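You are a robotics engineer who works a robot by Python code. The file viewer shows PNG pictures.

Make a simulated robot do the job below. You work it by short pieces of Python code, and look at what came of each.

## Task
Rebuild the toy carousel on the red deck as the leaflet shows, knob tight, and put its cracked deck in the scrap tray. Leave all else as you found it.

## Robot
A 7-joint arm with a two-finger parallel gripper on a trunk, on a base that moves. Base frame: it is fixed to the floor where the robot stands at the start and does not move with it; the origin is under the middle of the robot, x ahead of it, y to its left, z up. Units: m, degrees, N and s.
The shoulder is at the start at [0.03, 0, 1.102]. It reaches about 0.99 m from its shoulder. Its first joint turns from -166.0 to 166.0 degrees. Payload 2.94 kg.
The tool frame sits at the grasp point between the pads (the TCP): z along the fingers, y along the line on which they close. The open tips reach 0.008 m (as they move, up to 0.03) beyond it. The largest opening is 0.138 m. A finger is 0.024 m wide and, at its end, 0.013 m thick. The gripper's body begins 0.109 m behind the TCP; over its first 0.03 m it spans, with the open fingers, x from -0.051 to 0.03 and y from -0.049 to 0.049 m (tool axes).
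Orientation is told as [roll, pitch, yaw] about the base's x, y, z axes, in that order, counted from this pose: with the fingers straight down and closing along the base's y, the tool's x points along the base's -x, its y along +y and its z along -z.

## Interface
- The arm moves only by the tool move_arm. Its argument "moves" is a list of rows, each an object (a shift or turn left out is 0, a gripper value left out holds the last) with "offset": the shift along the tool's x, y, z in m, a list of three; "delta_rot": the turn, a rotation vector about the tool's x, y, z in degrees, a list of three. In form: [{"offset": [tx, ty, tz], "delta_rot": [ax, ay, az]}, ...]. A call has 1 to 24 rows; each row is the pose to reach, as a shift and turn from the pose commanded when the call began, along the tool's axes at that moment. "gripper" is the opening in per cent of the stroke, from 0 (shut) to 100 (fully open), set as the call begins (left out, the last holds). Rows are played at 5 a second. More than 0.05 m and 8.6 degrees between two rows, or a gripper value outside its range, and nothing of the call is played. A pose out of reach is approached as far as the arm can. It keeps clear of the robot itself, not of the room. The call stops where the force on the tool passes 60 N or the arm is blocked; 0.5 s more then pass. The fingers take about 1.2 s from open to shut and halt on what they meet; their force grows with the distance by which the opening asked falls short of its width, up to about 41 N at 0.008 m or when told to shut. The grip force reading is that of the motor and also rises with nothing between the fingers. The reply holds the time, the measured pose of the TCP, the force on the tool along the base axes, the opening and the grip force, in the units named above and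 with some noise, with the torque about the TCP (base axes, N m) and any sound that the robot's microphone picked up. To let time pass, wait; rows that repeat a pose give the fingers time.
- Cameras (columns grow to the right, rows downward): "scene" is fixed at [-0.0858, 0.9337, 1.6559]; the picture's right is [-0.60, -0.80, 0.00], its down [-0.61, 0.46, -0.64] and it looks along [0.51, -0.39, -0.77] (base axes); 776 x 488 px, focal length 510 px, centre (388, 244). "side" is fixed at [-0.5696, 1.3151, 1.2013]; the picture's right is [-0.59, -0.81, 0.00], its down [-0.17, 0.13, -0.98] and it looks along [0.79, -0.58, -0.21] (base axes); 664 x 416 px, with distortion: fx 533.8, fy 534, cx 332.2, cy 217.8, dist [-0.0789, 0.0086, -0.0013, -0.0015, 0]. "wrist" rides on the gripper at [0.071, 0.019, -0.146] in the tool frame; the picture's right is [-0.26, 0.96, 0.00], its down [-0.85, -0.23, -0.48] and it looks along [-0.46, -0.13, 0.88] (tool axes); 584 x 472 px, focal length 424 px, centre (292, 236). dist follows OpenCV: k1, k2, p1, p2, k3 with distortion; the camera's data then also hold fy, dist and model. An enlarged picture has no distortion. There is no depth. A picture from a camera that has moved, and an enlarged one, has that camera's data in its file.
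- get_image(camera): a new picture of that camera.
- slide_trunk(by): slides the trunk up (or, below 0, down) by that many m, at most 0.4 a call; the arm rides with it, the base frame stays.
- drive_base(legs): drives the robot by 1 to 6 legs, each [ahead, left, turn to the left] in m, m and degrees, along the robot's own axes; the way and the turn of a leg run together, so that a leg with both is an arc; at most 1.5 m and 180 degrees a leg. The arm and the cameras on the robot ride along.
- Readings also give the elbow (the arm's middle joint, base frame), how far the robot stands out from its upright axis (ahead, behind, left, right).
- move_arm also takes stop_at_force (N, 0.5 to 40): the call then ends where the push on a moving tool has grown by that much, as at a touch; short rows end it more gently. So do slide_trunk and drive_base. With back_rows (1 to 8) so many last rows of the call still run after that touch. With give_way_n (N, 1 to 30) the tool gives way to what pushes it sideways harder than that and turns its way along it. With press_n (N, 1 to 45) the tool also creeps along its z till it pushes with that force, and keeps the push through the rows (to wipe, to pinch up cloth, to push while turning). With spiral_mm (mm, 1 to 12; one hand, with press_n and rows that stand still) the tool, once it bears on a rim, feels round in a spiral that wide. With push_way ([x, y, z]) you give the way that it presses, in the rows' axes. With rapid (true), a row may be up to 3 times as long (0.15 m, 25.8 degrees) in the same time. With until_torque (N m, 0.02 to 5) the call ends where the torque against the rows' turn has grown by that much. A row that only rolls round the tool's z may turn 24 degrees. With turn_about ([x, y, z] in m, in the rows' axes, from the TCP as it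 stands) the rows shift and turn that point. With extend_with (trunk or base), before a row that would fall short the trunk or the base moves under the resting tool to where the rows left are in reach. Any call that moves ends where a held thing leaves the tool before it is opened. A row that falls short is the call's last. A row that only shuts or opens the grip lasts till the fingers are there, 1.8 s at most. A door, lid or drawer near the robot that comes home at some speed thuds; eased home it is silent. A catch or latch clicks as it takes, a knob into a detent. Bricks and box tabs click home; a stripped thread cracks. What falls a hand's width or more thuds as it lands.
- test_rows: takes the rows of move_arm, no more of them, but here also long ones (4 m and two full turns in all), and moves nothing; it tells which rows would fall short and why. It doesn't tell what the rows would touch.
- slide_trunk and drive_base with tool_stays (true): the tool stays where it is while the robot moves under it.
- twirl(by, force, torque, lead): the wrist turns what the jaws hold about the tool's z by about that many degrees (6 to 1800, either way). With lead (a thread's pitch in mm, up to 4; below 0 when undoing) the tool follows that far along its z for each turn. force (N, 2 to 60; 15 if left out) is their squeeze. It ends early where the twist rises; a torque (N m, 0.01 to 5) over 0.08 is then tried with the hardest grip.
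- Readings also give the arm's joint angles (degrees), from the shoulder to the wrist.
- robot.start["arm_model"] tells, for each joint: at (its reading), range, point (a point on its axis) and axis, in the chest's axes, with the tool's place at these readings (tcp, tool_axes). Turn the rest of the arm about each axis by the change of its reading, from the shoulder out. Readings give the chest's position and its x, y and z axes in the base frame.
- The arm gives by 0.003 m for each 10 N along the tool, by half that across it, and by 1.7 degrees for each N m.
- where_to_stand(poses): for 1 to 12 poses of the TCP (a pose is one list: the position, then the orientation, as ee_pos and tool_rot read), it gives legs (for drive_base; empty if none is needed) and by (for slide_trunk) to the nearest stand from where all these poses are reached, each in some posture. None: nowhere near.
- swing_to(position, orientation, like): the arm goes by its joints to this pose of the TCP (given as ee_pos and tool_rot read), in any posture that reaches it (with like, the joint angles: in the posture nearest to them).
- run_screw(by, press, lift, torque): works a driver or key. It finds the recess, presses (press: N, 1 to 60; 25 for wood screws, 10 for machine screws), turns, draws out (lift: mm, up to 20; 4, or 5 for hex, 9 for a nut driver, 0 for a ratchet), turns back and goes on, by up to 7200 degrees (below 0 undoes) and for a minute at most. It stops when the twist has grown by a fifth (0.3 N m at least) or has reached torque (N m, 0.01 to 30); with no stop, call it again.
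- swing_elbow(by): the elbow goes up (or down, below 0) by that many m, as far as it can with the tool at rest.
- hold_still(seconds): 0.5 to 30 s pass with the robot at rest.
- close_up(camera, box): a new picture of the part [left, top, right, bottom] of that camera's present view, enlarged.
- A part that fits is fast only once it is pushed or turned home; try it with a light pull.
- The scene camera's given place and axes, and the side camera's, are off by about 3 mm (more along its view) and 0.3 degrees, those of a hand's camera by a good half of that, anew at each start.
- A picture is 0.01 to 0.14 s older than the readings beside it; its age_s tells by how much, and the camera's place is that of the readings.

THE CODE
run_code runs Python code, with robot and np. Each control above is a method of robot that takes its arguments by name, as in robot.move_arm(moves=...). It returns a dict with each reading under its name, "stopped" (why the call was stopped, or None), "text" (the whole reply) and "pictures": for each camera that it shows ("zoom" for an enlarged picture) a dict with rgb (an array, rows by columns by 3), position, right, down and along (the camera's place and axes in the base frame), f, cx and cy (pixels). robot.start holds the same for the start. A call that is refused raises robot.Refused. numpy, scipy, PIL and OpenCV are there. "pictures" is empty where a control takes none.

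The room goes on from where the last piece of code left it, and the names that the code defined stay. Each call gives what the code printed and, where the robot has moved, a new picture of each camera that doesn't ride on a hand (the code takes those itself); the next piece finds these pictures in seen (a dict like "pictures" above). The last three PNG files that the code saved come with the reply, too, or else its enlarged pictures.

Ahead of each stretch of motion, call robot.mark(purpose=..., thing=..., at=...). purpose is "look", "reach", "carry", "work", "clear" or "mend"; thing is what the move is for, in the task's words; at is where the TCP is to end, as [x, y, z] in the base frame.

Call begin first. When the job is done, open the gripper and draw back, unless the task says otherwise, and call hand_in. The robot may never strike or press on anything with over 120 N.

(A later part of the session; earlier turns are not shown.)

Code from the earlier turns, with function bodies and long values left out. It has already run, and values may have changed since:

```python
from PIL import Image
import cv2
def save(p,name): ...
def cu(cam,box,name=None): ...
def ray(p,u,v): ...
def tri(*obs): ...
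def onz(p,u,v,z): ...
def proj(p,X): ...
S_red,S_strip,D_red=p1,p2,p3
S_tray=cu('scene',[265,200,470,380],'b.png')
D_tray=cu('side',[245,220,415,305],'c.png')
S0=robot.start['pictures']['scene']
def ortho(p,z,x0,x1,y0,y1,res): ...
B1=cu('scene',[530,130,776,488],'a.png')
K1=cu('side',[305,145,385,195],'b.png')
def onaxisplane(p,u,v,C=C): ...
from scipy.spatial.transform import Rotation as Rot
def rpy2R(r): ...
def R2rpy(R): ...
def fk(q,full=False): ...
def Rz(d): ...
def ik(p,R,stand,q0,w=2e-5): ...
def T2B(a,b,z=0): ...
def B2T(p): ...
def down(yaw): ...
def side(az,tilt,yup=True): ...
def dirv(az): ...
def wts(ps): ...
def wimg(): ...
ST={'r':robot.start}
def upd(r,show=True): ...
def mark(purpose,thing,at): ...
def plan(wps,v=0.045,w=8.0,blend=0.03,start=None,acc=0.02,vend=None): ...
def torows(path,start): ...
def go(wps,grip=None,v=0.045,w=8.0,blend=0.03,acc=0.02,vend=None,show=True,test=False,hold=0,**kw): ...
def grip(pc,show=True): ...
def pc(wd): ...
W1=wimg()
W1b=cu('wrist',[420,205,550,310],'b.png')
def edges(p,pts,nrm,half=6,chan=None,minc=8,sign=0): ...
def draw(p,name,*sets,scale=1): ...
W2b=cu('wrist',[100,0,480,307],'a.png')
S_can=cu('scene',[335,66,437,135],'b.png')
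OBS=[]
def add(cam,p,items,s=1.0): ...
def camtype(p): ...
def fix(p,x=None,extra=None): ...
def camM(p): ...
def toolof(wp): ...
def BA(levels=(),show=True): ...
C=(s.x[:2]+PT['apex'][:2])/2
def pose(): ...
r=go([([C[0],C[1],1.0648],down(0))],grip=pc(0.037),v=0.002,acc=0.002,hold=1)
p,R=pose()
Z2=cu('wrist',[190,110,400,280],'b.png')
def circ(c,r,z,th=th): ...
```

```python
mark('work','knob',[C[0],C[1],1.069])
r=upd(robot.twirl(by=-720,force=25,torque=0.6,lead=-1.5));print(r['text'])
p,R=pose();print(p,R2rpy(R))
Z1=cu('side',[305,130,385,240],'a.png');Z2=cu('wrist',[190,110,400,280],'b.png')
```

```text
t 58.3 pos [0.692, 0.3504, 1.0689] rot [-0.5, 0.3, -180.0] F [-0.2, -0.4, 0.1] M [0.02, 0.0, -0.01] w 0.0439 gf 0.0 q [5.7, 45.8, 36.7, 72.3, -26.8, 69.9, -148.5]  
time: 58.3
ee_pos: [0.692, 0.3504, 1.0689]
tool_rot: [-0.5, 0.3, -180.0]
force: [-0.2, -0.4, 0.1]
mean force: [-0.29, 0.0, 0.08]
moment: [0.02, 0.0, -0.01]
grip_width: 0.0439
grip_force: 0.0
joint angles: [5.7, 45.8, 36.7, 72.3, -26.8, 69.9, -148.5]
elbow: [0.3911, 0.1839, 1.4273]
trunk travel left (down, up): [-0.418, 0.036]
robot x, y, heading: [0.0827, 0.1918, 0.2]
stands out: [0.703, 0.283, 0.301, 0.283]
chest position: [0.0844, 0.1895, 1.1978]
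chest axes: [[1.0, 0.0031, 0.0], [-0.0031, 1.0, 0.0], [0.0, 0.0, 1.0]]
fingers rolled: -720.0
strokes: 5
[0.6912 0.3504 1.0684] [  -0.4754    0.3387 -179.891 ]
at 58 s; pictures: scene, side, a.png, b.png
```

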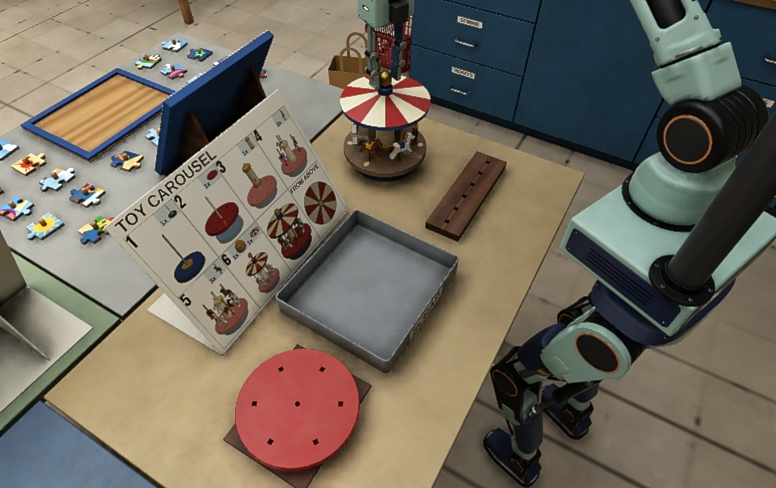

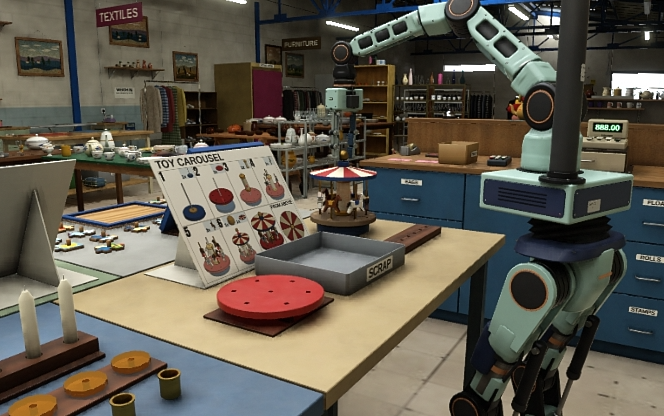

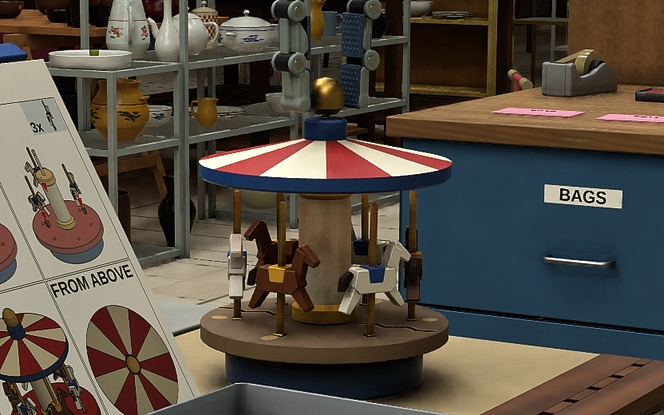

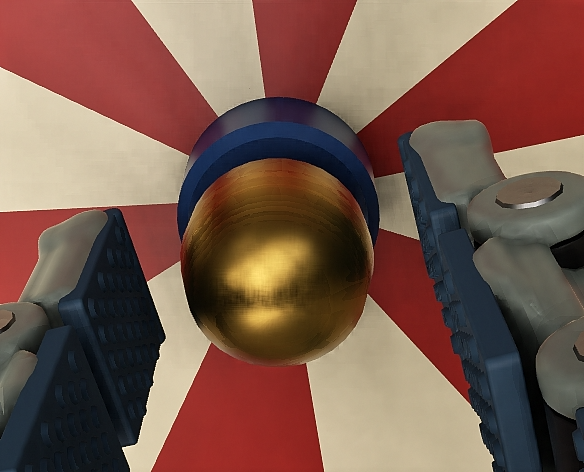

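```python
K3=cu('side',[305,145,385,195],'a.png');W3=ST['w'];W3b=cu('wrist',[70,0,500,347],'b.png')
def canopy_apex(p,c,zap=1.0189,zr=0.9977,ph=22.6,rr=(0.025,0.09),half=8):
    F=fix(p);lines=[];pts=[]
    for k in range(12):
        a=np.radians(ph+30*k);rs=np.linspace(*rr,25)
        X=np.stack([c[0]+rs*np.cos(a),c[1]+rs*np.sin(a),zap+(zr-zap)*rs/0.1],1);uv=proj(F,X)
        d=uv[-1]-uv[0];d/=np.linalg.norm(d);n=np.array([-d[1],d[0]])
        e,ok=edges(p,uv,[n]*len(uv),half=half,chan=np.array([0,1.,0]),minc=20)
        im=np.asarray(p['rgb']).astype(float)
        for i in range(len(e)):
            if ok[i]:
                a1=im[int(e[i,1]+3*n[1]),int(e[i,0]+3*n[0])] if 3<e[i,1]<im.shape[0]-4 and 3<e[i,0]<im.shape[1]-4 else None
                if a1 is None: ok[i]=False;continue
                a2=im[int(e[i,1]-3*n[1]),int(e[i,0]-3*n[0])]
                rd,wh=(a1,a2) if a1[1]<a2[1] else (a2,a1)
                ok[i]=rd[0]>2*rd[1] and rd[0]>80 and wh[1]>130
        e=e[ok]
        if len(e)>=6:
            m=e.mean(0);v=np.linalg.svd(e-m)[2];nn=v[1]
            if np.abs((e-m)@nn).max()<1.0: lines.append((nn,nn@m,len(e)));pts+=list(e)
    A=np.array([l[0]*l[2] for l in lines]);b=np.array([l[1]*l[2] for l in lines]);x=np.linalg.lstsq(A,b,rcond=None)[0]
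    return x,[round(float(l[0]@x-l[1]),1) for l in lines],pts
for nm,pp in [('W3b',W3b),('W2b',W2b),('W1b',W1b),('S_can',S_can),('K1',K1)]:
    try:
        x,e,pts=canopy_apex(pp,C);print(nm,x,e,proj(fix(pp),[*C,1.0189]),onz(fix(pp),*x,1.0189))
    except Exception as ex: print(nm,ex)
```

```text
W3b [299.1898 246.2772] [0.1, -0.1, -0.1, 0.1, -0.2, 0.1, 0.1, 0.1, -0.1, 0.1] [297.353  249.1226] [0.691  0.3506 1.0189]
W2b [290.342  239.1174] [0.1, 0.1, -0.1, -0.1, -0.1, 0.1, 0.1, 0.1, 0.1, -0.1, 0.0, 0.1] [289.3625 237.2997] [0.6908 0.3516 1.0189]
W1b [251.8113 233.8875] [-0.4, -0.1, 0.0, 0.6, -0.6, -0.1, 0.1, -0.4] [250.3937 232.9772] [0.6903 0.3517 1.0189]
S_can [382.3801 172.5119] [0.2, 0.2, -0.2, -0.2, -0.3, 0.3, 0.1, -0.2, 0.3, -0.2, -0.2] [383.4995 173.311 ] [0.6906 0.3515 1.0189]
K1 [318.2277 169.84  ] [0.1, -0.1, -0.0, -0.0, 0.3] [318.6505 170.839 ] [0.6927 0.3497 1.0189]
at 58 s; pictures: a.png, b.png
```

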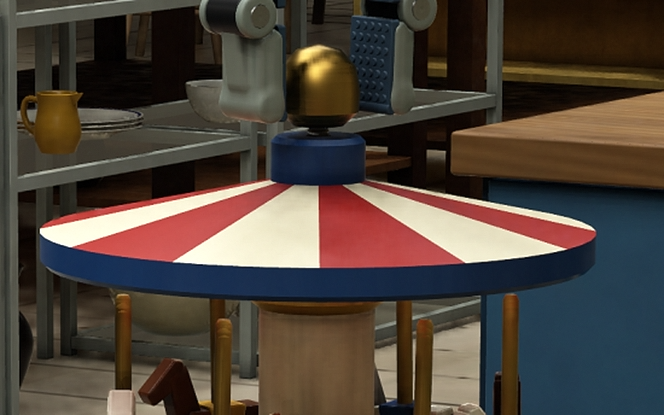

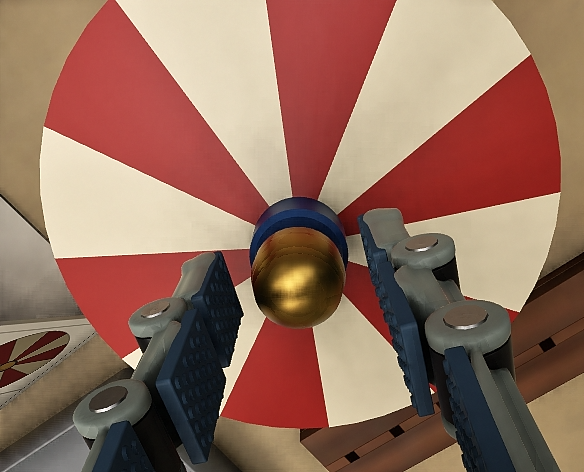

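```python
OBS[:]=[o for o in OBS if o[2]!='apex' and not(o[0]=='scene' and o[2]=='c6') and not(o[1] is W1 and o[2] in('c7','c10'))]
add('wrist',W3b,{'apex':(299.19,246.28)},0.4);add('wrist',W2b,{'apex':(290.34,239.12)},0.4);add('wrist',W1b,{'apex':(251.8,233.9)},1.0);add('scene',S_can,{'apex':(382.38,172.5)},0.6);add('side',K1,{'apex':(318.2,169.84)},0.6)
add('wrist',W3b,{'c1':(43,126),'c2':(54,258),'c4':(221,416),'c5':(328,427),'c7':(521,312),'c8':(560,193),'c9':(531,55)})
PT,SD=BA(levels=[('h',0.0003),('r',0.0003),('c',0.0006)]);print(PT['apex'],SD['apex'],PT['h0'],PT['r0'])
C=PT['apex'][:2].copy()
mark('work','knob',[C[0],C[1],1.072])
r=upd(robot.twirl(by=-1440,force=15,lead=-1.25));print(r['text'])
p,R=pose();print(p,R2rpy(R))
K3=cu('side',[305,135,385,185],'a.png');Z2=cu('wrist',[190,110,400,280],'b.png')
```

```text
rms 0.3988276348013261 finger [-0.0405  0.1274  0.0962 -0.223 ] [ 0.3 -0.5  1.1  0.3  0.2  0.8  1.4 -0.4 -0.1 -0.3 -0.1 -0.8  1.3 -0.6 -0.7  0.1 -1.2 -0.7  1.1 -0.2]
scene [ 0.5746 -0.1829 -2.2126] [ 0.0612  0.157  -0.2987] sd [2.  2.3 2.2] [0.11 0.1  0.09]
side [-0.9809 -0.0066  0.036 ] [ 0.1596  0.0178 -0.0181] sd [2.2 2.4 2.7] [0.09 0.08 0.11]
wrist [ 0.4746 -1.7251  0.4379] [-0.228   0.1347 -0.0554] sd [0.4 0.6 0.8] [0.13 0.1  0.07]
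[0.6909 0.3511 1.019 ] [0.0002 0.0002 0.0008] [0.5195 0.1687 0.8386] [0.2645 0.8479 0.8553]
t 124.9 pos [0.6911, 0.3503, 1.0716] rot [-0.3, 0.0, -169.6] F [0.0, -0.1, 0.7] M [-0.02, 0.02, -0.01] w 0.0441 gf 0.0 q [6.5, 46.3, 38.7, 71.7, -28.3, 71.3, -157.9]  
time: 124.9
ee_pos: [0.6911, 0.3503, 1.0716]
tool_rot: [-0.3, 0.0, -169.6]
force: [0.0, -0.1, 0.7]
mean force: [-0.16, 0.0, -0.06]
moment: [-0.02, 0.02, -0.01]
grip_width: 0.0441
grip_force: 0.0
joint angles: [6.5, 46.3, 38.7, 71.7, -28.3, 71.3, -157.9]
elbow: [0.3942, 0.1801, 1.4286]
trunk travel left (down, up): [-0.418, 0.036]
robot x, y, heading: [0.0827, 0.1918, 0.2]
stands out: [0.705, 0.283, 0.301, 0.283]
chest position: [0.0844, 0.1895, 1.1978]
chest axes: [[1.0, 0.0031, 0.0], [-0.0031, 1.0, 0.0], [0.0, 0.0, 1.0]]
fingers rolled: -910.0
strokes: 6
[0.6903 0.3491 1.0729] [  -0.1255    0.0671 -169.6372]
at 125 s; pictures: scene, side, a.png, b.png
```

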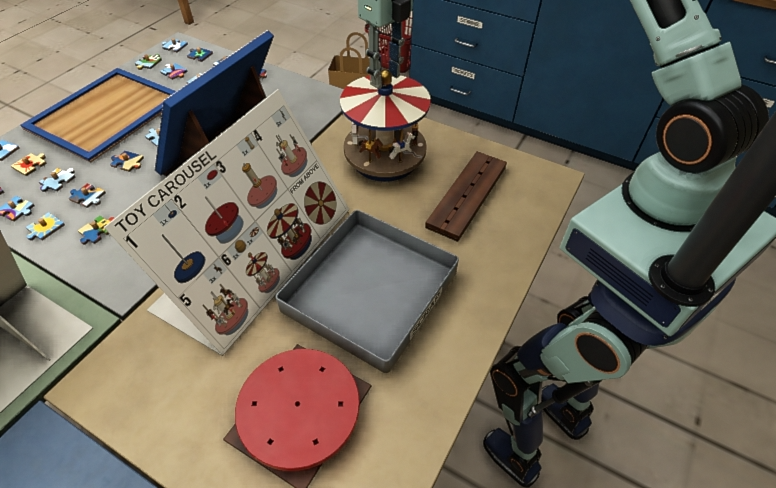

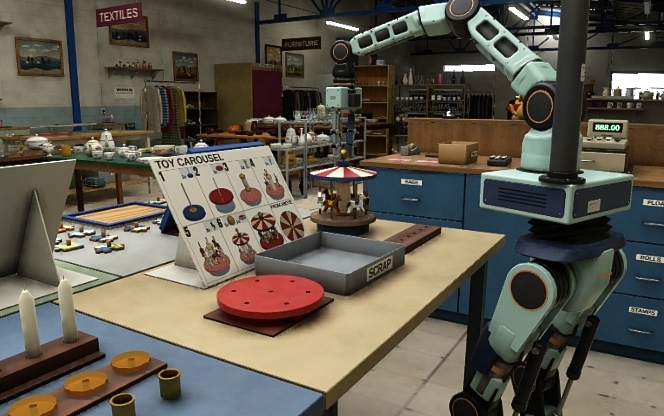

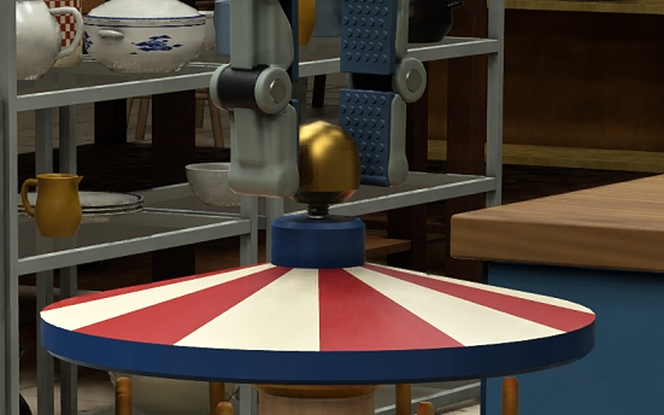

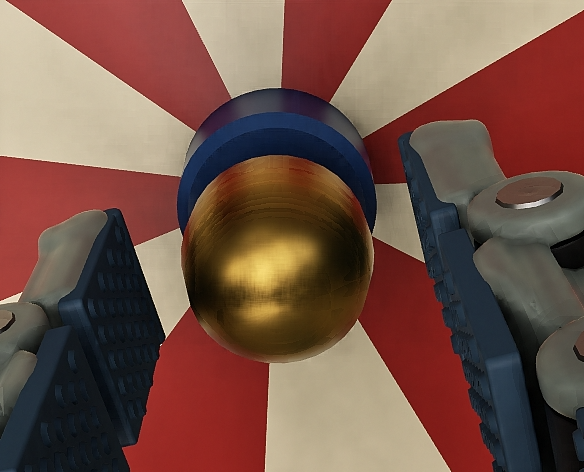

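```python
mark('work','knob',[C[0],C[1],1.075])
r=upd(robot.twirl(by=-900,force=15,lead=-1.0));print(r['text'])
p,R=pose();print(p,R2rpy(R))
K3=cu('side',[305,135,385,185],'a.png');Z2=cu('wrist',[190,110,400,280],'b.png')
```

```text
t 166.1 pos [0.6907, 0.3509, 1.0751] rot [0.2, 0.1, -169.6] F [0.5, 1.1, -0.7] M [0.01, -0.01, 0.01] w 0.0292 gf 40.8 q [6.2, 45.9, 38.6, 71.6, -28.3, 71.8, -157.9] STOP it has come off its thread and is still held
time: 166.1
ee_pos: [0.6907, 0.3509, 1.0751]
tool_rot: [0.2, 0.1, -169.6]
force: [0.5, 1.1, -0.7]
moment: [0.01, -0.01, 0.01]
grip_width: 0.0292
grip_force: 40.8
joint angles: [6.2, 45.9, 38.6, 71.6, -28.3, 71.8, -157.9]
elbow: [0.3946, 0.1813, 1.4274]
trunk travel left (down, up): [-0.418, 0.036]
robot x, y, heading: [0.0827, 0.1918, 0.2]
stands out: [0.704, 0.283, 0.301, 0.283]
chest position: [0.0845, 0.1895, 1.1978]
chest axes: [[1.0, 0.0031, -0.0001], [-0.0031, 1.0, 0.0], [0.0001, 0.0, 1.0]]
fingers rolled: -540.0
strokes: 4
stopped: it has come off its thread and is still held
[0.6886 0.3514 1.0766] [   0.0414    0.0202 -169.4619]
at 166 s; pictures: scene, side, a.png, b.png
```

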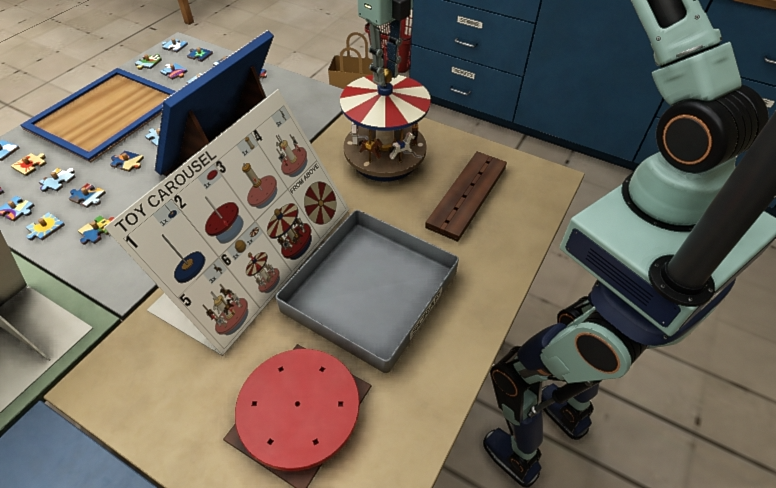

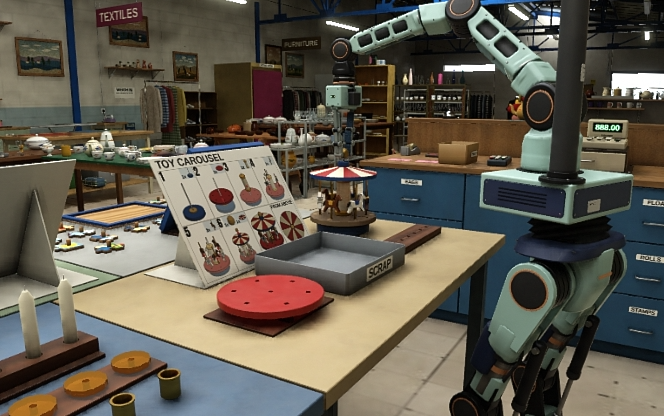

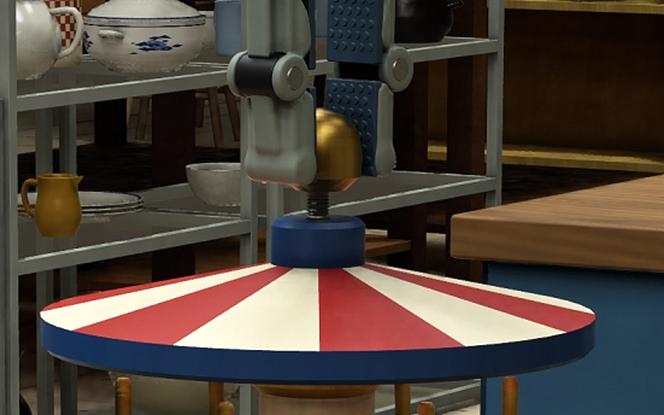

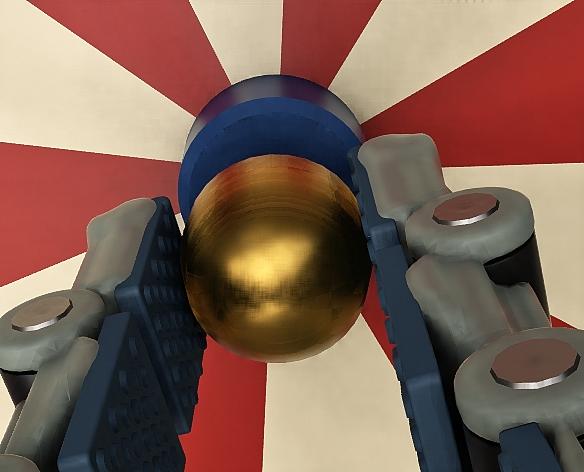

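```python
FS=fix(S0)
print('tray',[B2T(tri((fix(S_tray),*x),(fix(D_tray),*y))[0]).round(4) for x,y in [((359,27),(294,87)),((634,157),(623,137)),((440,436),(402,250)),((140,261),(38,177))]])
print('rack',[B2T(onz(fix(S_strip),*uv,0.8386)).round(4) for uv in [(440,49),(574,97),(361,426),(213,365)]])
print('leaflet corner',B2T(onz(fix(S_tray),340,28,0.819)),'car',B2T([*C,0]))
print('table edge',B2T(onz(fix(B1),514,59,0.818)),B2T(onz(fix(B1),308,488,0.818)),B2T(onz(FS,436,121,0.818)))
im=ortho(FS,0.818,0.2,0.95,-0.05,0.65,0.001)
def mpx(p): return (int((0.65-p[1])/0.001),int((0.95-p[0])/0.001))
KP=T2B(0.632,0.235);CP=T2B(0.705,0.212);CANP=T2B(0.40,-0.035)
for q,rr in [(KP,0.015),(CP,0.026),(CANP,0.1),([*C,0],0.1)]: cv2.circle(im,mpx(q),int(rr*1000),(0,255,0),1)
Image.fromarray(im).save('a.png')
```

```text
tray [array([0.7126, 0.2839, 0.8682]), array([0.4685, 0.2894, 0.869 ]), array([0.4742, 0.5523, 0.8683]), array([0.7184, 0.5468, 0.8685])]
rack [array([ 0.5853, -0.0625,  0.8386]), array([ 0.5056, -0.0638,  0.8386]), array([0.501 , 0.2116, 0.8386]), array([0.5804, 0.2136, 0.8386])]
leaflet corner [0.7523 0.2543 0.819 ] car [0.7721 0.0667 0.    ]
table edge [ 0.335  -0.1465  0.818 ] [0.3171 0.6768 0.818 ] [ 0.7393 -0.1435  0.818 ]
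at 166 s; pictures: a.png
```

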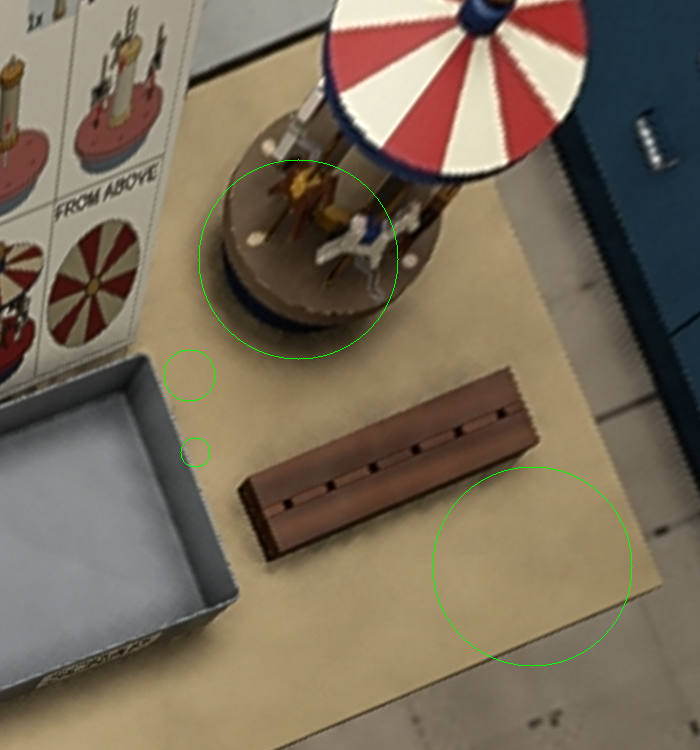

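```python
LOG=[]
CMD={'p':None,'R':None}
def resync():
    p,R=pose();CMD.update(p=p,R=R)
def go(wps,grip=None,v=0.045,w=8.0,blend=0.03,acc=0.02,vend=0.012,show=True,test=False,hold=0,**kw):
    start=(CMD['p'],CMD['R']);path=plan(wps,v,w,blend,start,acc,vend);path=path+[path[-1]]*hold
    if test:
        k=int(np.ceil(len(path)/23));print(len(path),'rows',robot.test_rows(moves=torows(path[k-1::k]+[path[-1]],start))['text']);return path
    nch=int(np.ceil(len(path)/24));sz=int(np.ceil(len(path)/nch))
    for i in range(0,len(path),sz):
        a=dict(kw)
        if grip is not None and i==0:a['gripper']=float(grip)
        r=upd(robot.move_arm(moves=torows(path[i:i+sz],start),**a),False)
        if r['stopped']:break
        start=path[i:i+sz][-1]
    p,R=pose()
    if r['stopped'] or 'press_n' in kw or 'give_way_n' in kw: CMD.update(p=p,R=R)
    else: CMD.update(p=start[0],R=start[1])
    e=p-CMD['p'];er=Rot.from_matrix(R@CMD['R'].T).as_rotvec(degrees=True);LOG.append((CMD['p'],CMD['R'],p,R,r['joint angles']))
    if show: print('t',r['time'],'p',p,'rpy',R2rpy(R).round(2),'err mm',(e*1000).round(1),'deg',er.round(2),'F',r['force'],'M',r['moment'],'w',r['grip_width'],r['grip_force'],'q',r['joint angles'],('STOP '+r['stopped']) if r['stopped'] else '')
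    extra=[l for l in r['text'].split('\n') if l.split(':')[0] not in ('time','ee_pos','tool_rot','force','moment','grip_width','grip_force','joint angles','elbow','trunk travel left (down, up)','robot x, y, heading','stands out','chest position','chest axes','stopped','mean force',"joints allow a turn about the tool's z of")]
    if extra: print('   ',extra)
    return r
CMD.update(p=np.array([0.6905,0.351,1.0758]),R=down(-169.6))
mark('carry','knob',[KP[0],KP[1],0.854])
wp=[([0.6905,0.351,1.105],down(-169.6)),([KP[0]+0.03,KP[1]-0.02,1.085],down(135)),([KP[0],KP[1],0.98],down(112)),([KP[0],KP[1],0.868],down(112))]
go(wp,test=True)
r=go(wp,acc=0.008)
Z1=cu('scene',[380,140,470,220],'a.png');save(ST['w'],'b.png')
```

```text
16 rows every row is in reach
t 170.1 p [0.4981 0.4534 0.8689] rpy [ -0.01   0.24 112.46] err mm [ 0.1 -1.2  0.9] deg [-0.22 -0.1   0.46] F [0.1, -0.6, -1.7] M [0.01, 0.0, 0.04] w 0.0292 41.2 q [-20.5, 45.1, 17.3, 108.6, -25.3, 30.1, -57.0]
at 170 s; pictures: scene, side, a.png, b.png
```

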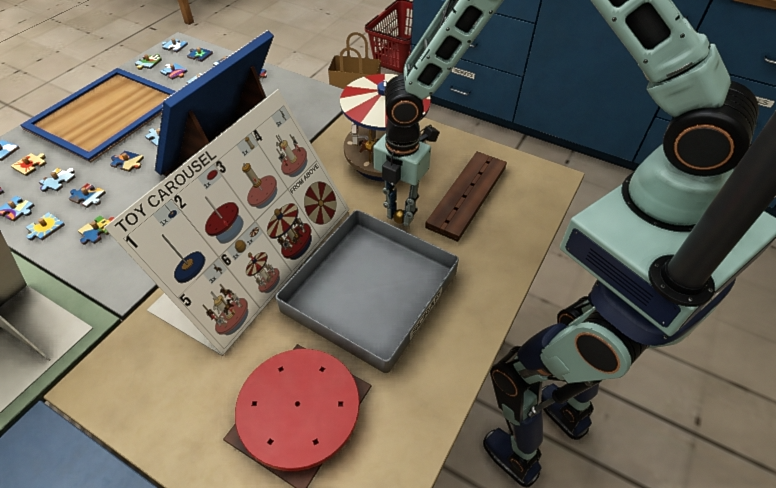

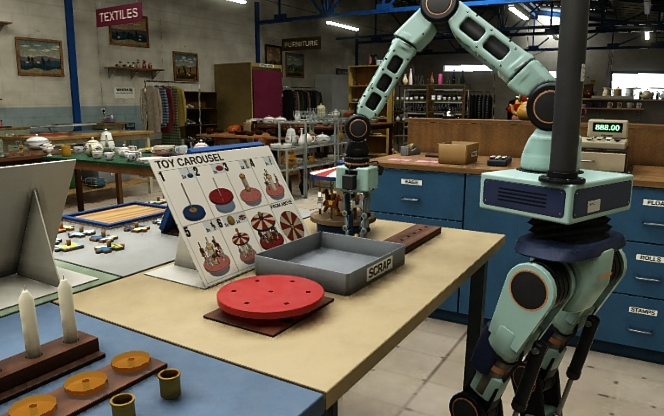

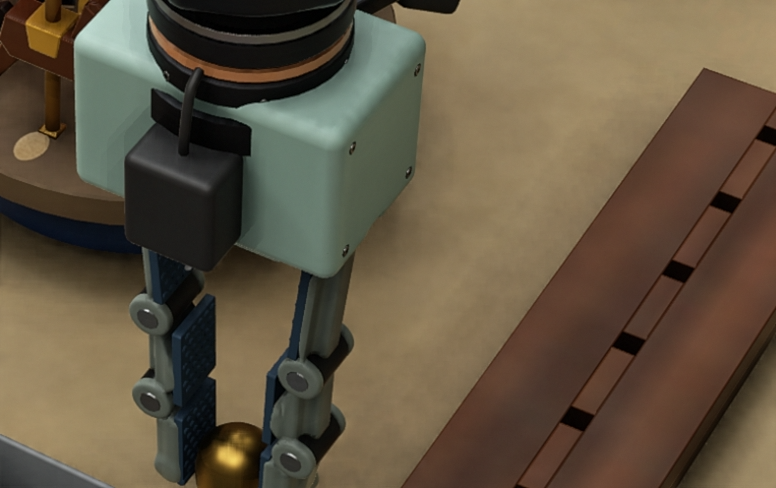

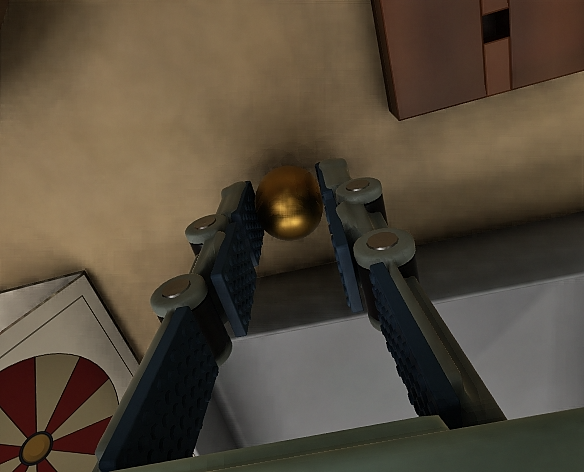

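```python
W4=cu('wrist',[365,0,545,145],'a.png')
r=go([([KP[0],KP[1],0.848],None)],v=0.002,acc=0.002,vend=0.002,stop_at_force=3)
print(r['text'])
```

```text
t 172.5 p [0.4976 0.4547 0.8532] rpy [  0.08   0.32 112.37] err mm [0. 0. 0.] deg [0. 0. 0.] F [0.4, -0.4, 0.0] M [0.01, 0.05, 0.01] w 0.0292 40.7 q [-21.4, 47.0, 16.3, 108.3, -26.1, 28.5, -56.2] STOP stopped in row 10: the force on the tool changed by as much as was asked; the commanded pose now lies on the row's line, as far along as the tool got
    ["stopped in row 10: the force on the tool changed by as much as was asked; the commanded pose now lies on the row's line, as far along as the tool got"]
time: 172.5
ee_pos: [0.4974, 0.4532, 0.8542]
tool_rot: [0.0, 0.1, 112.4]
force: [0.4, -0.4, 0.0]
moment: [0.01, 0.05, 0.01]
grip_width: 0.0292
grip_force: 40.7
joint angles: [-21.4, 47.0, 16.3, 108.3, -26.1, 28.5, -56.2]
elbow: [0.3765, 0.3006, 1.4165]
joints allow a turn about the tool's z of: [300.0, -150.0]
trunk travel left (down, up): [-0.418, 0.036]
robot x, y, heading: [0.0827, 0.1918, 0.2]
stands out: [0.469, 0.283, 0.318, 0.283]
chest position: [0.0853, 0.1895, 1.1988]
chest axes: [[1.0, 0.0031, 0.0], [-0.0031, 1.0, 0.0], [0.0, 0.0, 1.0]]
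stopped in row 10: the force on the tool changed by as much as was asked; the commanded pose now lies on the row's line, as far along as the tool got
at 173 s; pictures: scene, side, a.png
```

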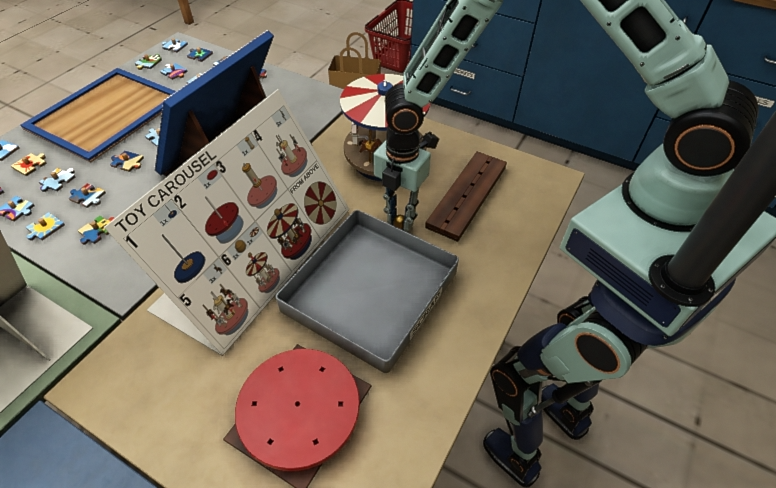

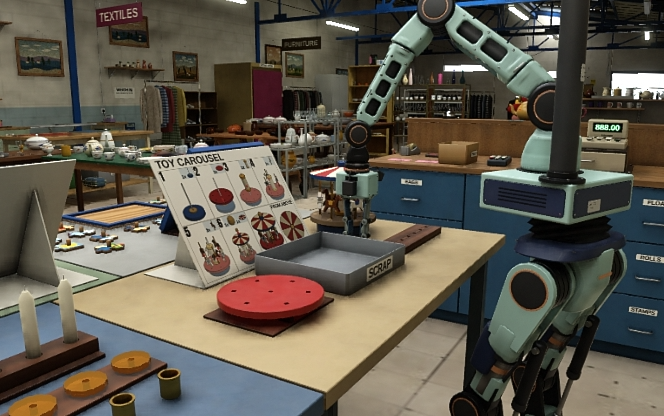

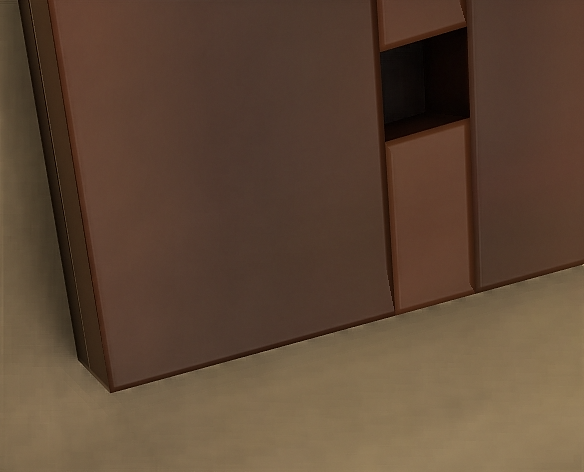

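```python
KNOB=(CMD['p'].copy(),CMD['R'].copy())
mark('clear','knob',[KP[0],KP[1],0.90])
r=grip(pc(0.048))
mark('reach','canopy',[C[0],C[1],1.0485])
wp=[([KP[0],KP[1],1.06],down(100)),([C[0]-0.02,C[1]+0.01,1.11],down(60)),([C[0],C[1],1.10],down(55)),([C[0],C[1],1.075],down(55))]
r=go(wp,hold=1)
save(ST['w'],'a.png');K3=cu('side',[305,135,385,185],'b.png');Z=cu('scene',[375,195,425,235],'c.png')
```

```text
t 173.1 pos [0.4974, 0.4532, 0.8542] rot [0.0, 0.1, 112.4] F [0.6, -0.8, 0.4] M [0.0, 0.0, 0.0] w 0.0483 gf 0.2 q [-21.4, 47.0, 16.3, 108.3, -26.1, 28.5, -56.2]  
t 176.5 p [0.6914 0.347  1.0748] rpy [-0.14 -0.01 55.04] err mm [ 0.5 -4.1 -0.2] deg [-0.07 -0.12  0.04] F [0.4, 0.3, 0.8] M [0.0, 0.01, 0.0] w 0.0483 0.0 q [-8.5, 41.3, 11.2, 71.4, -8.0, 68.1, -34.9]
at 176 s; pictures: scene, side, a.png, b.png, c.png
```

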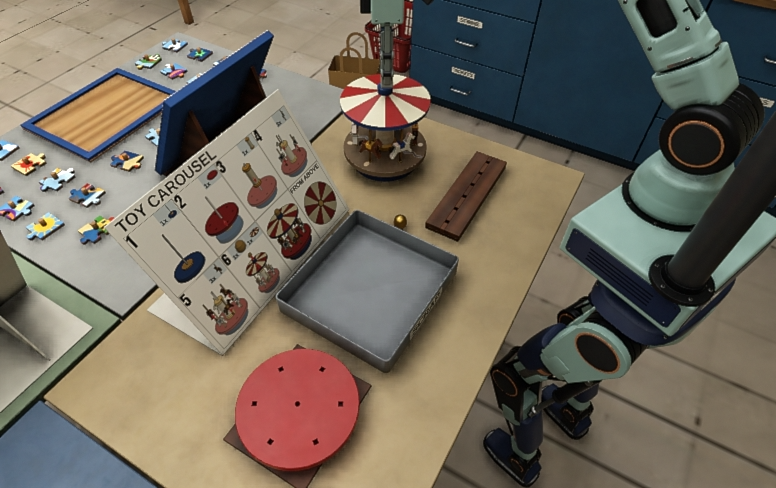

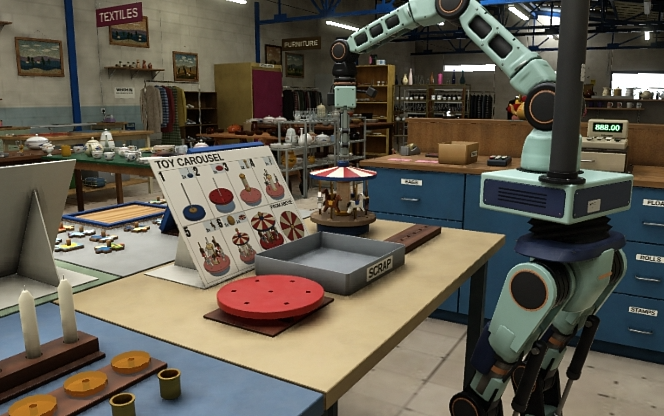

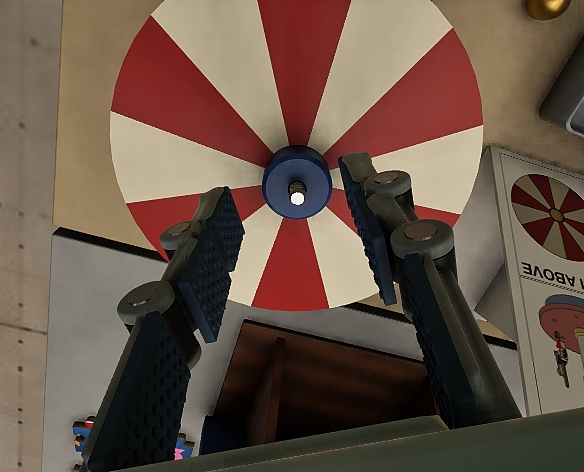

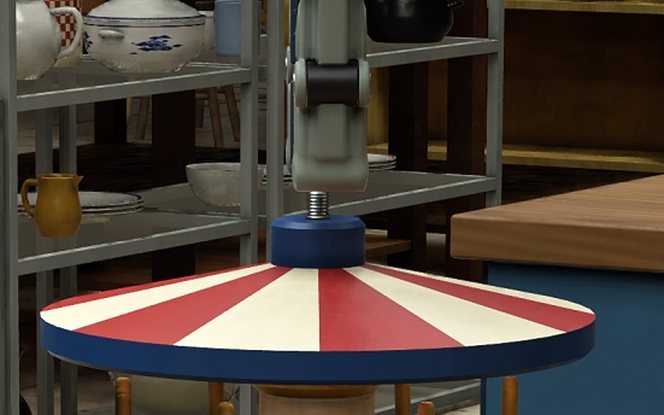

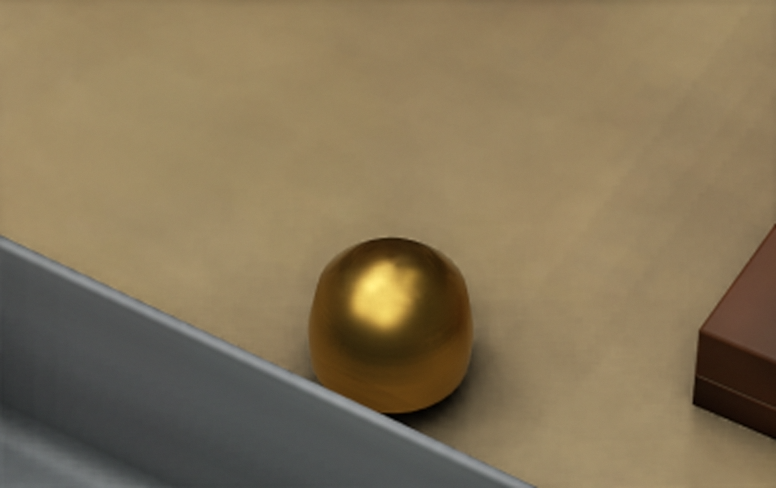

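```python
W5=cu('wrist',[255,140,340,225],'a.png');S5=cu('scene',[360,65,410,100],'b.png')
x,e,pts=canopy_apex(ST['w'],C,half=5);print(x,e,onz(fix(ST['w']),*x,1.019))
r=go([([C[0],C[1],1.0485],None)],v=0.012,acc=0.008,vend=0.005,hold=1)
```

```text
[296.9366 180.1097] [-0.1, -0.1, 0.1, 0.2, -0.1, 0.1, 0.1, 0.1, -0.1, -0.1, 0.0, 0.5] [0.6912 0.3511 1.019 ]
t 177.5 p [0.6907 0.3485 1.0495] rpy [-0.03  0.03 55.18] err mm [-0.2 -2.7  1. ] deg [-0.04 -0.01  0.18] F [-0.1, 0.3, 1.2] M [0.02, 0.0, 0.01] w 0.0483 0.1 q [-8.7, 42.8, 11.0, 73.1, -8.3, 64.9, -34.5]
at 178 s; pictures: scene, side, a.png, b.png
```

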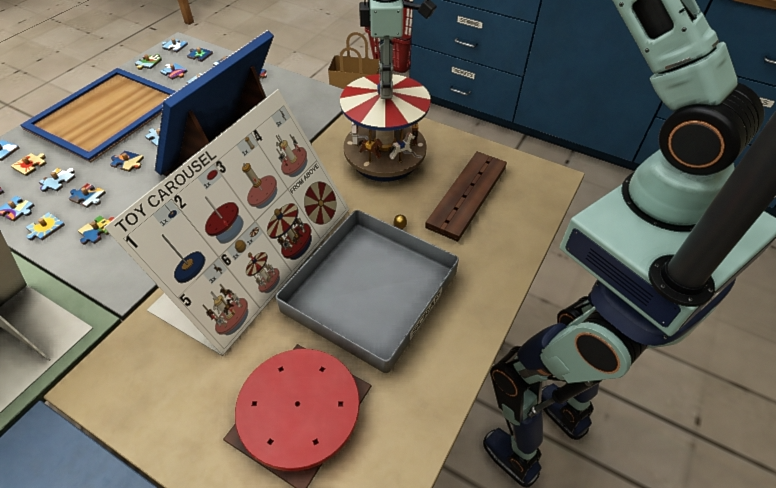

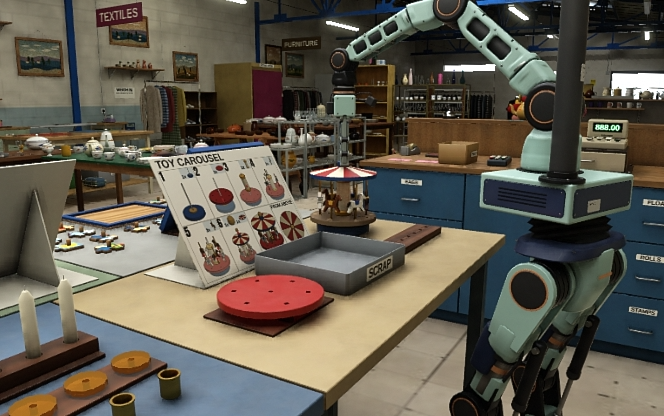

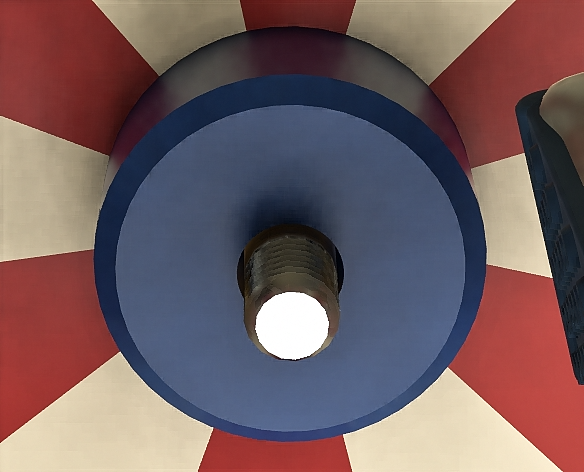

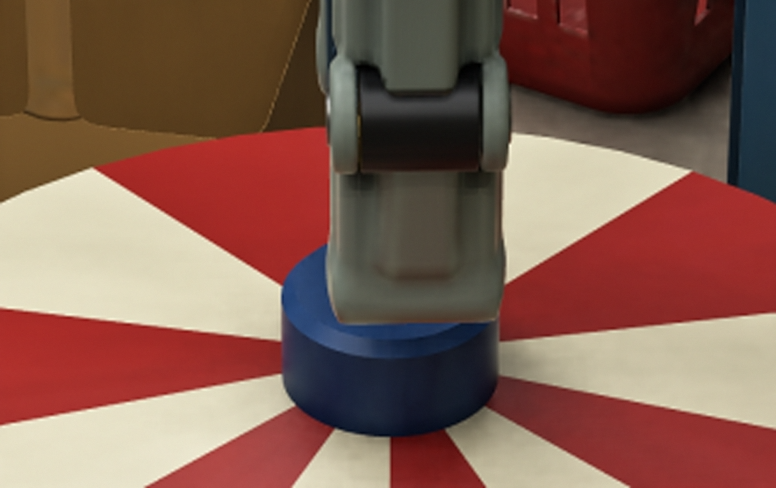

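```python
pm,Rm=KNOB;Rt=down(112)@Rm.T;pt=np.array([KP[0],KP[1],0.8535])
for cp_,cR,p,R,q in LOG[-2:]:
    p2=pt+Rt@(cp_-pm);R2=Rt@cR
    print((p-p2)*1000,Rot.from_matrix(R@R2.T).as_rotvec(degrees=True))
def skew(d): return np.array([[0,-d[2],d[1]],[d[2],0,-d[0]],[-d[1],d[0],0]])
def kf_reset(sp=0.001,sr=0.25):
    p,R=pose();CMD.update(p=p,R=R,P=np.diag([sp**2]*3+[np.radians(sr)**2]*3))
def kf_move(pn,Rn):
    Fm=np.eye(6);Fm[:3,3:]=-skew(pn-CMD['p']);CMD['P']=Fm@CMD['P']@Fm.T+np.diag([0.0002**2]*3+[np.radians(0.02)**2]*3);CMD.update(p=np.array(pn),R=Rn)
def kf_meas(p,R,sp=0.001,sr=0.22):
    y=np.r_[p-CMD['p'],Rot.from_matrix(R@CMD['R'].T).as_rotvec()]
    K=CMD['P']@np.linalg.inv(CMD['P']+np.diag([sp**2]*3+[np.radians(sr)**2]*3));x=K@y
    CMD['P']=(np.eye(6)-K)@CMD['P'];CMD['p']=CMD['p']+x[:3];CMD['R']=Rot.from_rotvec(x[3:]).as_matrix()@CMD['R'];return y
# replay the chain since the twirl
CMD.update(p=np.array([0.6905,0.351,1.0758]),R=down(-169.6),P=np.diag([0.001**2]*3+[np.radians(0.25)**2]*3))
prev=(CMD['p'].copy(),CMD['R'].copy())
for i,(cp_,cR,p,R,q) in enumerate(LOG):
    if i==1: rel=(np.array([KP[0],KP[1],0.8535]),down(112))
    else: rel=(cp_,cR)
    kf_move(CMD['p']+CMD['R']@prev[1].T@(rel[0]-prev[0]),CMD['R']@prev[1].T@rel[1])
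    if i==1: CMD['P'][2,2]+=0.001**2
    y=kf_meas(p,R);print((y[:3]*1000).round(1),np.degrees(y[3:]).round(2));prev=(cp_,cR)
print(CMD['p'],R2rpy(CMD['R']))
KNOWN=('time','ee_pos','tool_rot','force','moment','grip_width','grip_force','joint angles','elbow','trunk travel left (down, up)','robot x, y, heading','stands out','chest position','chest axes','stopped','mean force',"joints allow a turn about the tool's z of")
def report(r,p,R,y=None):
    print('t',r['time'],'p',p,'rpy',R2rpy(R).round(2),*(('err',(y[:3]*1000).round(1),np.degrees(y[3:]).round(2)) if y is not None else ()),'F',r.get('mean force',r['force']),'M',r['moment'],'w',r['grip_width'],r['grip_force'],'q',np.round(r['joint angles']).astype(int),('STOP '+r['stopped']) if r['stopped'] else '')
    extra=[l for l in r['text'].split('\n') if l.split(':')[0] not in KNOWN and not l.startswith('stopped')]
    if extra: print('   ',extra)
def go(wps,grip=None,v=0.045,w=8.0,blend=0.03,acc=0.02,vend=0.012,show=True,test=False,hold=0,contact=False,**kw):
    start=(CMD['p'],CMD['R']);path=plan(wps,v,w,blend,start,acc,vend);path=path+[path[-1]]*hold;allp=[start]+path
    if test:
        k=int(np.ceil(len(path)/23));print(len(path),'rows',robot.test_rows(moves=torows(path[k-1::k]+[path[-1]],start))['text']);return path
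    nch=int(np.ceil(len(path)/24));sz=int(np.ceil(len(path)/nch))
    for i in range(0,len(path),sz):
        a=dict(kw)
        if grip is not None and i==0:a['gripper']=float(grip)
        r=upd(robot.move_arm(moves=torows(path[i:i+sz],start),**a),False)
        if r['stopped']:break
        start=path[i:i+sz][-1]
    p,R=pose()
    if r['stopped']:
        best=None
        for (pa,Ra),(pb,Rb) in zip(allp[:-1],allp[1:]):
            d=pb-pa;u=np.clip((p-pa)@d/max(d@d,1e-12),0,1);q=pa+u*d;Rq=Rot.from_rotvec(u*Rot.from_matrix(Rb@Ra.T).as_rotvec()).as_matrix()@Ra
            c=np.linalg.norm(q-p)+0.1*Rot.from_matrix(R@Rq.T).magnitude()
            if (best is None or c<best[0]) and d@d>1e-12:best=(c,q,Rq,d/np.linalg.norm(d),Rot.from_matrix(Rb@Ra.T).as_rotvec())
        kf_move(best[1],best[2]);CMD['P'][:3,:3]+=np.outer(best[3],best[3])*0.002**2;CMD['P'][3:,3:]+=np.outer(best[4],best[4])*0.1
    else: kf_move(*start)
    if 'press_n' in kw: CMD['P'][:3,:3]+=np.eye(3)*(0.003 if 'spiral_mm' in kw else 0.0005)**2+np.outer(R[:,2],R[:,2])*0.03**2
    if 'give_way_n' in kw: CMD['P']+=np.diag([0.005**2]*3+[np.radians(1.5)**2]*3)
    c0=(CMD['p'].copy(),CMD['R'].copy())
    y=kf_meas(p,R,*((0.003,0.8) if contact else ()));LOG.append((*c0,p,R,r['joint angles']))
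    if show: report(r,p,R,y)
    return r
def grip(pcent,show=True):
    r=upd(robot.move_arm(moves=[{'offset':[0,0,0],'delta_rot':[0,0,0]}],gripper=float(pcent)),False);p,R=pose()
    if show: report(r,p,R)
    return r
```

```text
[ 0.7276 -1.5381  0.1938] [-0.403  -0.1683  0.4075]
[ 0.0559 -0.2673  1.4129] [-0.37   -0.0606  0.5506]
[ 0.1 -1.2  0.9] [-0.22 -0.1   0.46]
[-0.2  1.2 -0.7] [-0.23 -0.02  0.12]
[ 0.5 -2.1 -0.1] [-0.26 -0.14  0.15]
[-0.3 -0.2  1.1] [-0.21 -0.01  0.29]
[0.6909 0.3487 1.0487] [ 0.0611 -0.1177 54.9418]
at 178 s; pictures: none, as the robot has not moved
```

```python
r=go([([C[0],C[1],1.048],down(55))],grip=pc(0.040),v=0.002,acc=0.002,vend=0.002)
r=grip(0)
mark('carry','canopy',[CANP[0],CANP[1],0.885])
r=go([([C[0],C[1],1.14],None)],v=0.02,acc=0.004,vend=0.01)
K3=cu('side',[300,110,390,190],'a.png');Z=cu('scene',[320,20,450,195],'b.png')
```

```text
t 178.4 p [0.6902 0.3523 1.048 ] rpy [-0.17  0.02 54.65] err [-0.6  1.2  0. ] [-0.12 -0.13 -0.35] F [1.2, -0.5, -0.2] M [0.02, 0.01, 0.05] w 0.0403 0.1 q [ -9  43  11  73  -8  65 -34] 
t 179.2 p [0.6916 0.3507 1.0478] rpy [-0.14  0.02 55.17] F [-0.02, 0.03, 0.12] M [-0.02, 0.01, -0.01] w 0.0335 40.9 q [ -9  43  11  73  -8  65 -34] 
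t 181.2 p [0.6905 0.3503 1.1417] rpy [-0.21  0.03 55.23] err [-0.4 -0.8  1.7] [-0.11 -0.13  0.28] F [-0.4, -0.6, -1.7] M [-0.04, 0.0, 0.01] w 0.0335 41.2 q [ -9  39  12  65  -8  77 -35]
at 181 s; pictures: scene, side, a.png, b.png
```

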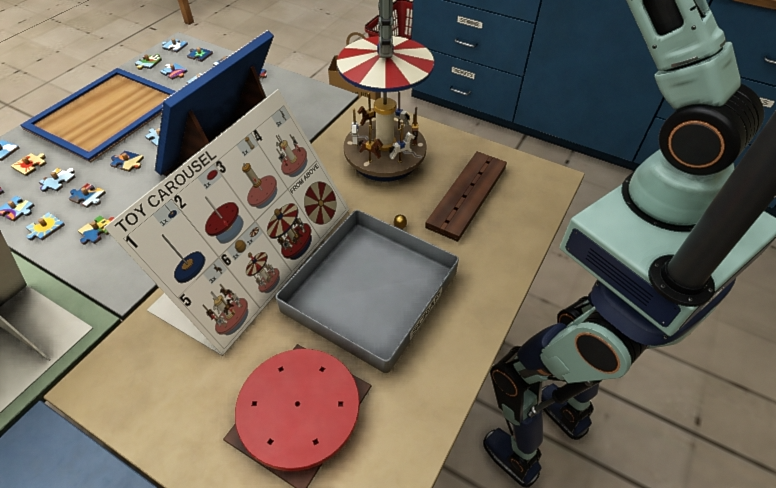

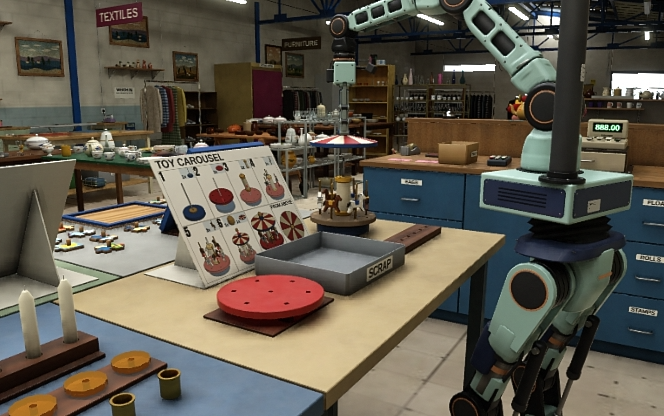

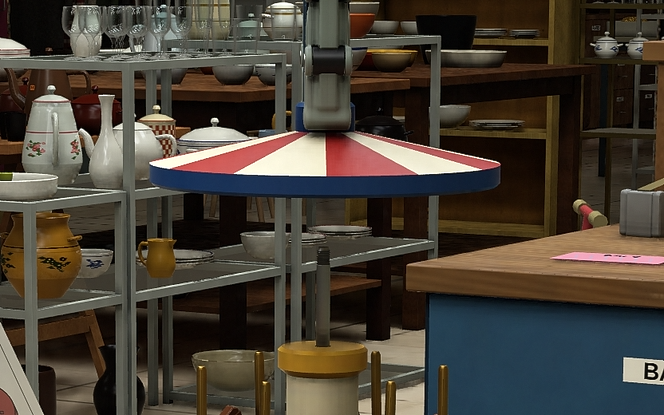

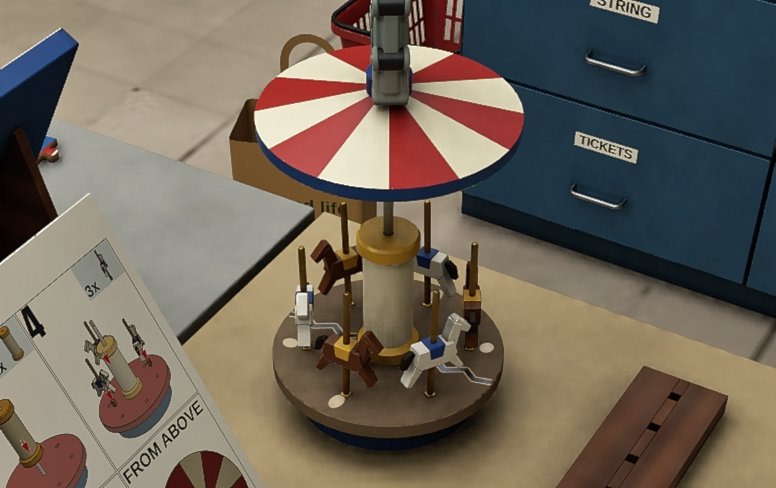

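```python
CANP=T2B(0.393,-0.035);print(CANP)
HUBGRIP=1.0478
mark('carry','canopy',[CANP[0],CANP[1],0.8815])
wp=[([0.53,0.225,1.125],down(35)),([CANP[0],CANP[1],0.99],down(10)),([CANP[0],CANP[1],0.893],down(10))]
go(wp,test=True)
r=go(wp,blend=0.06,acc=0.012,vend=0.01)
Z=cu('scene',[440,130,600,290],'a.png');K3=cu('side',[380,170,520,260],'b.png')
```

```text
[0.3775 0.1148 0.    ]
15 rows every row is in reach
t 184.7 p [0.3781 0.1144 0.893 ] rpy [0.02 0.   9.86] err [ 0.6 -0.4 -0. ] [ 0.02  0.01 -0.14] F [1.3, -0.5, -1.8] M [0.07, 0.01, -0.01] w 0.0335 41.0 q [ 15  26  -1 146   4   8 -29]
at 185 s; pictures: scene, side, a.png, b.png
```

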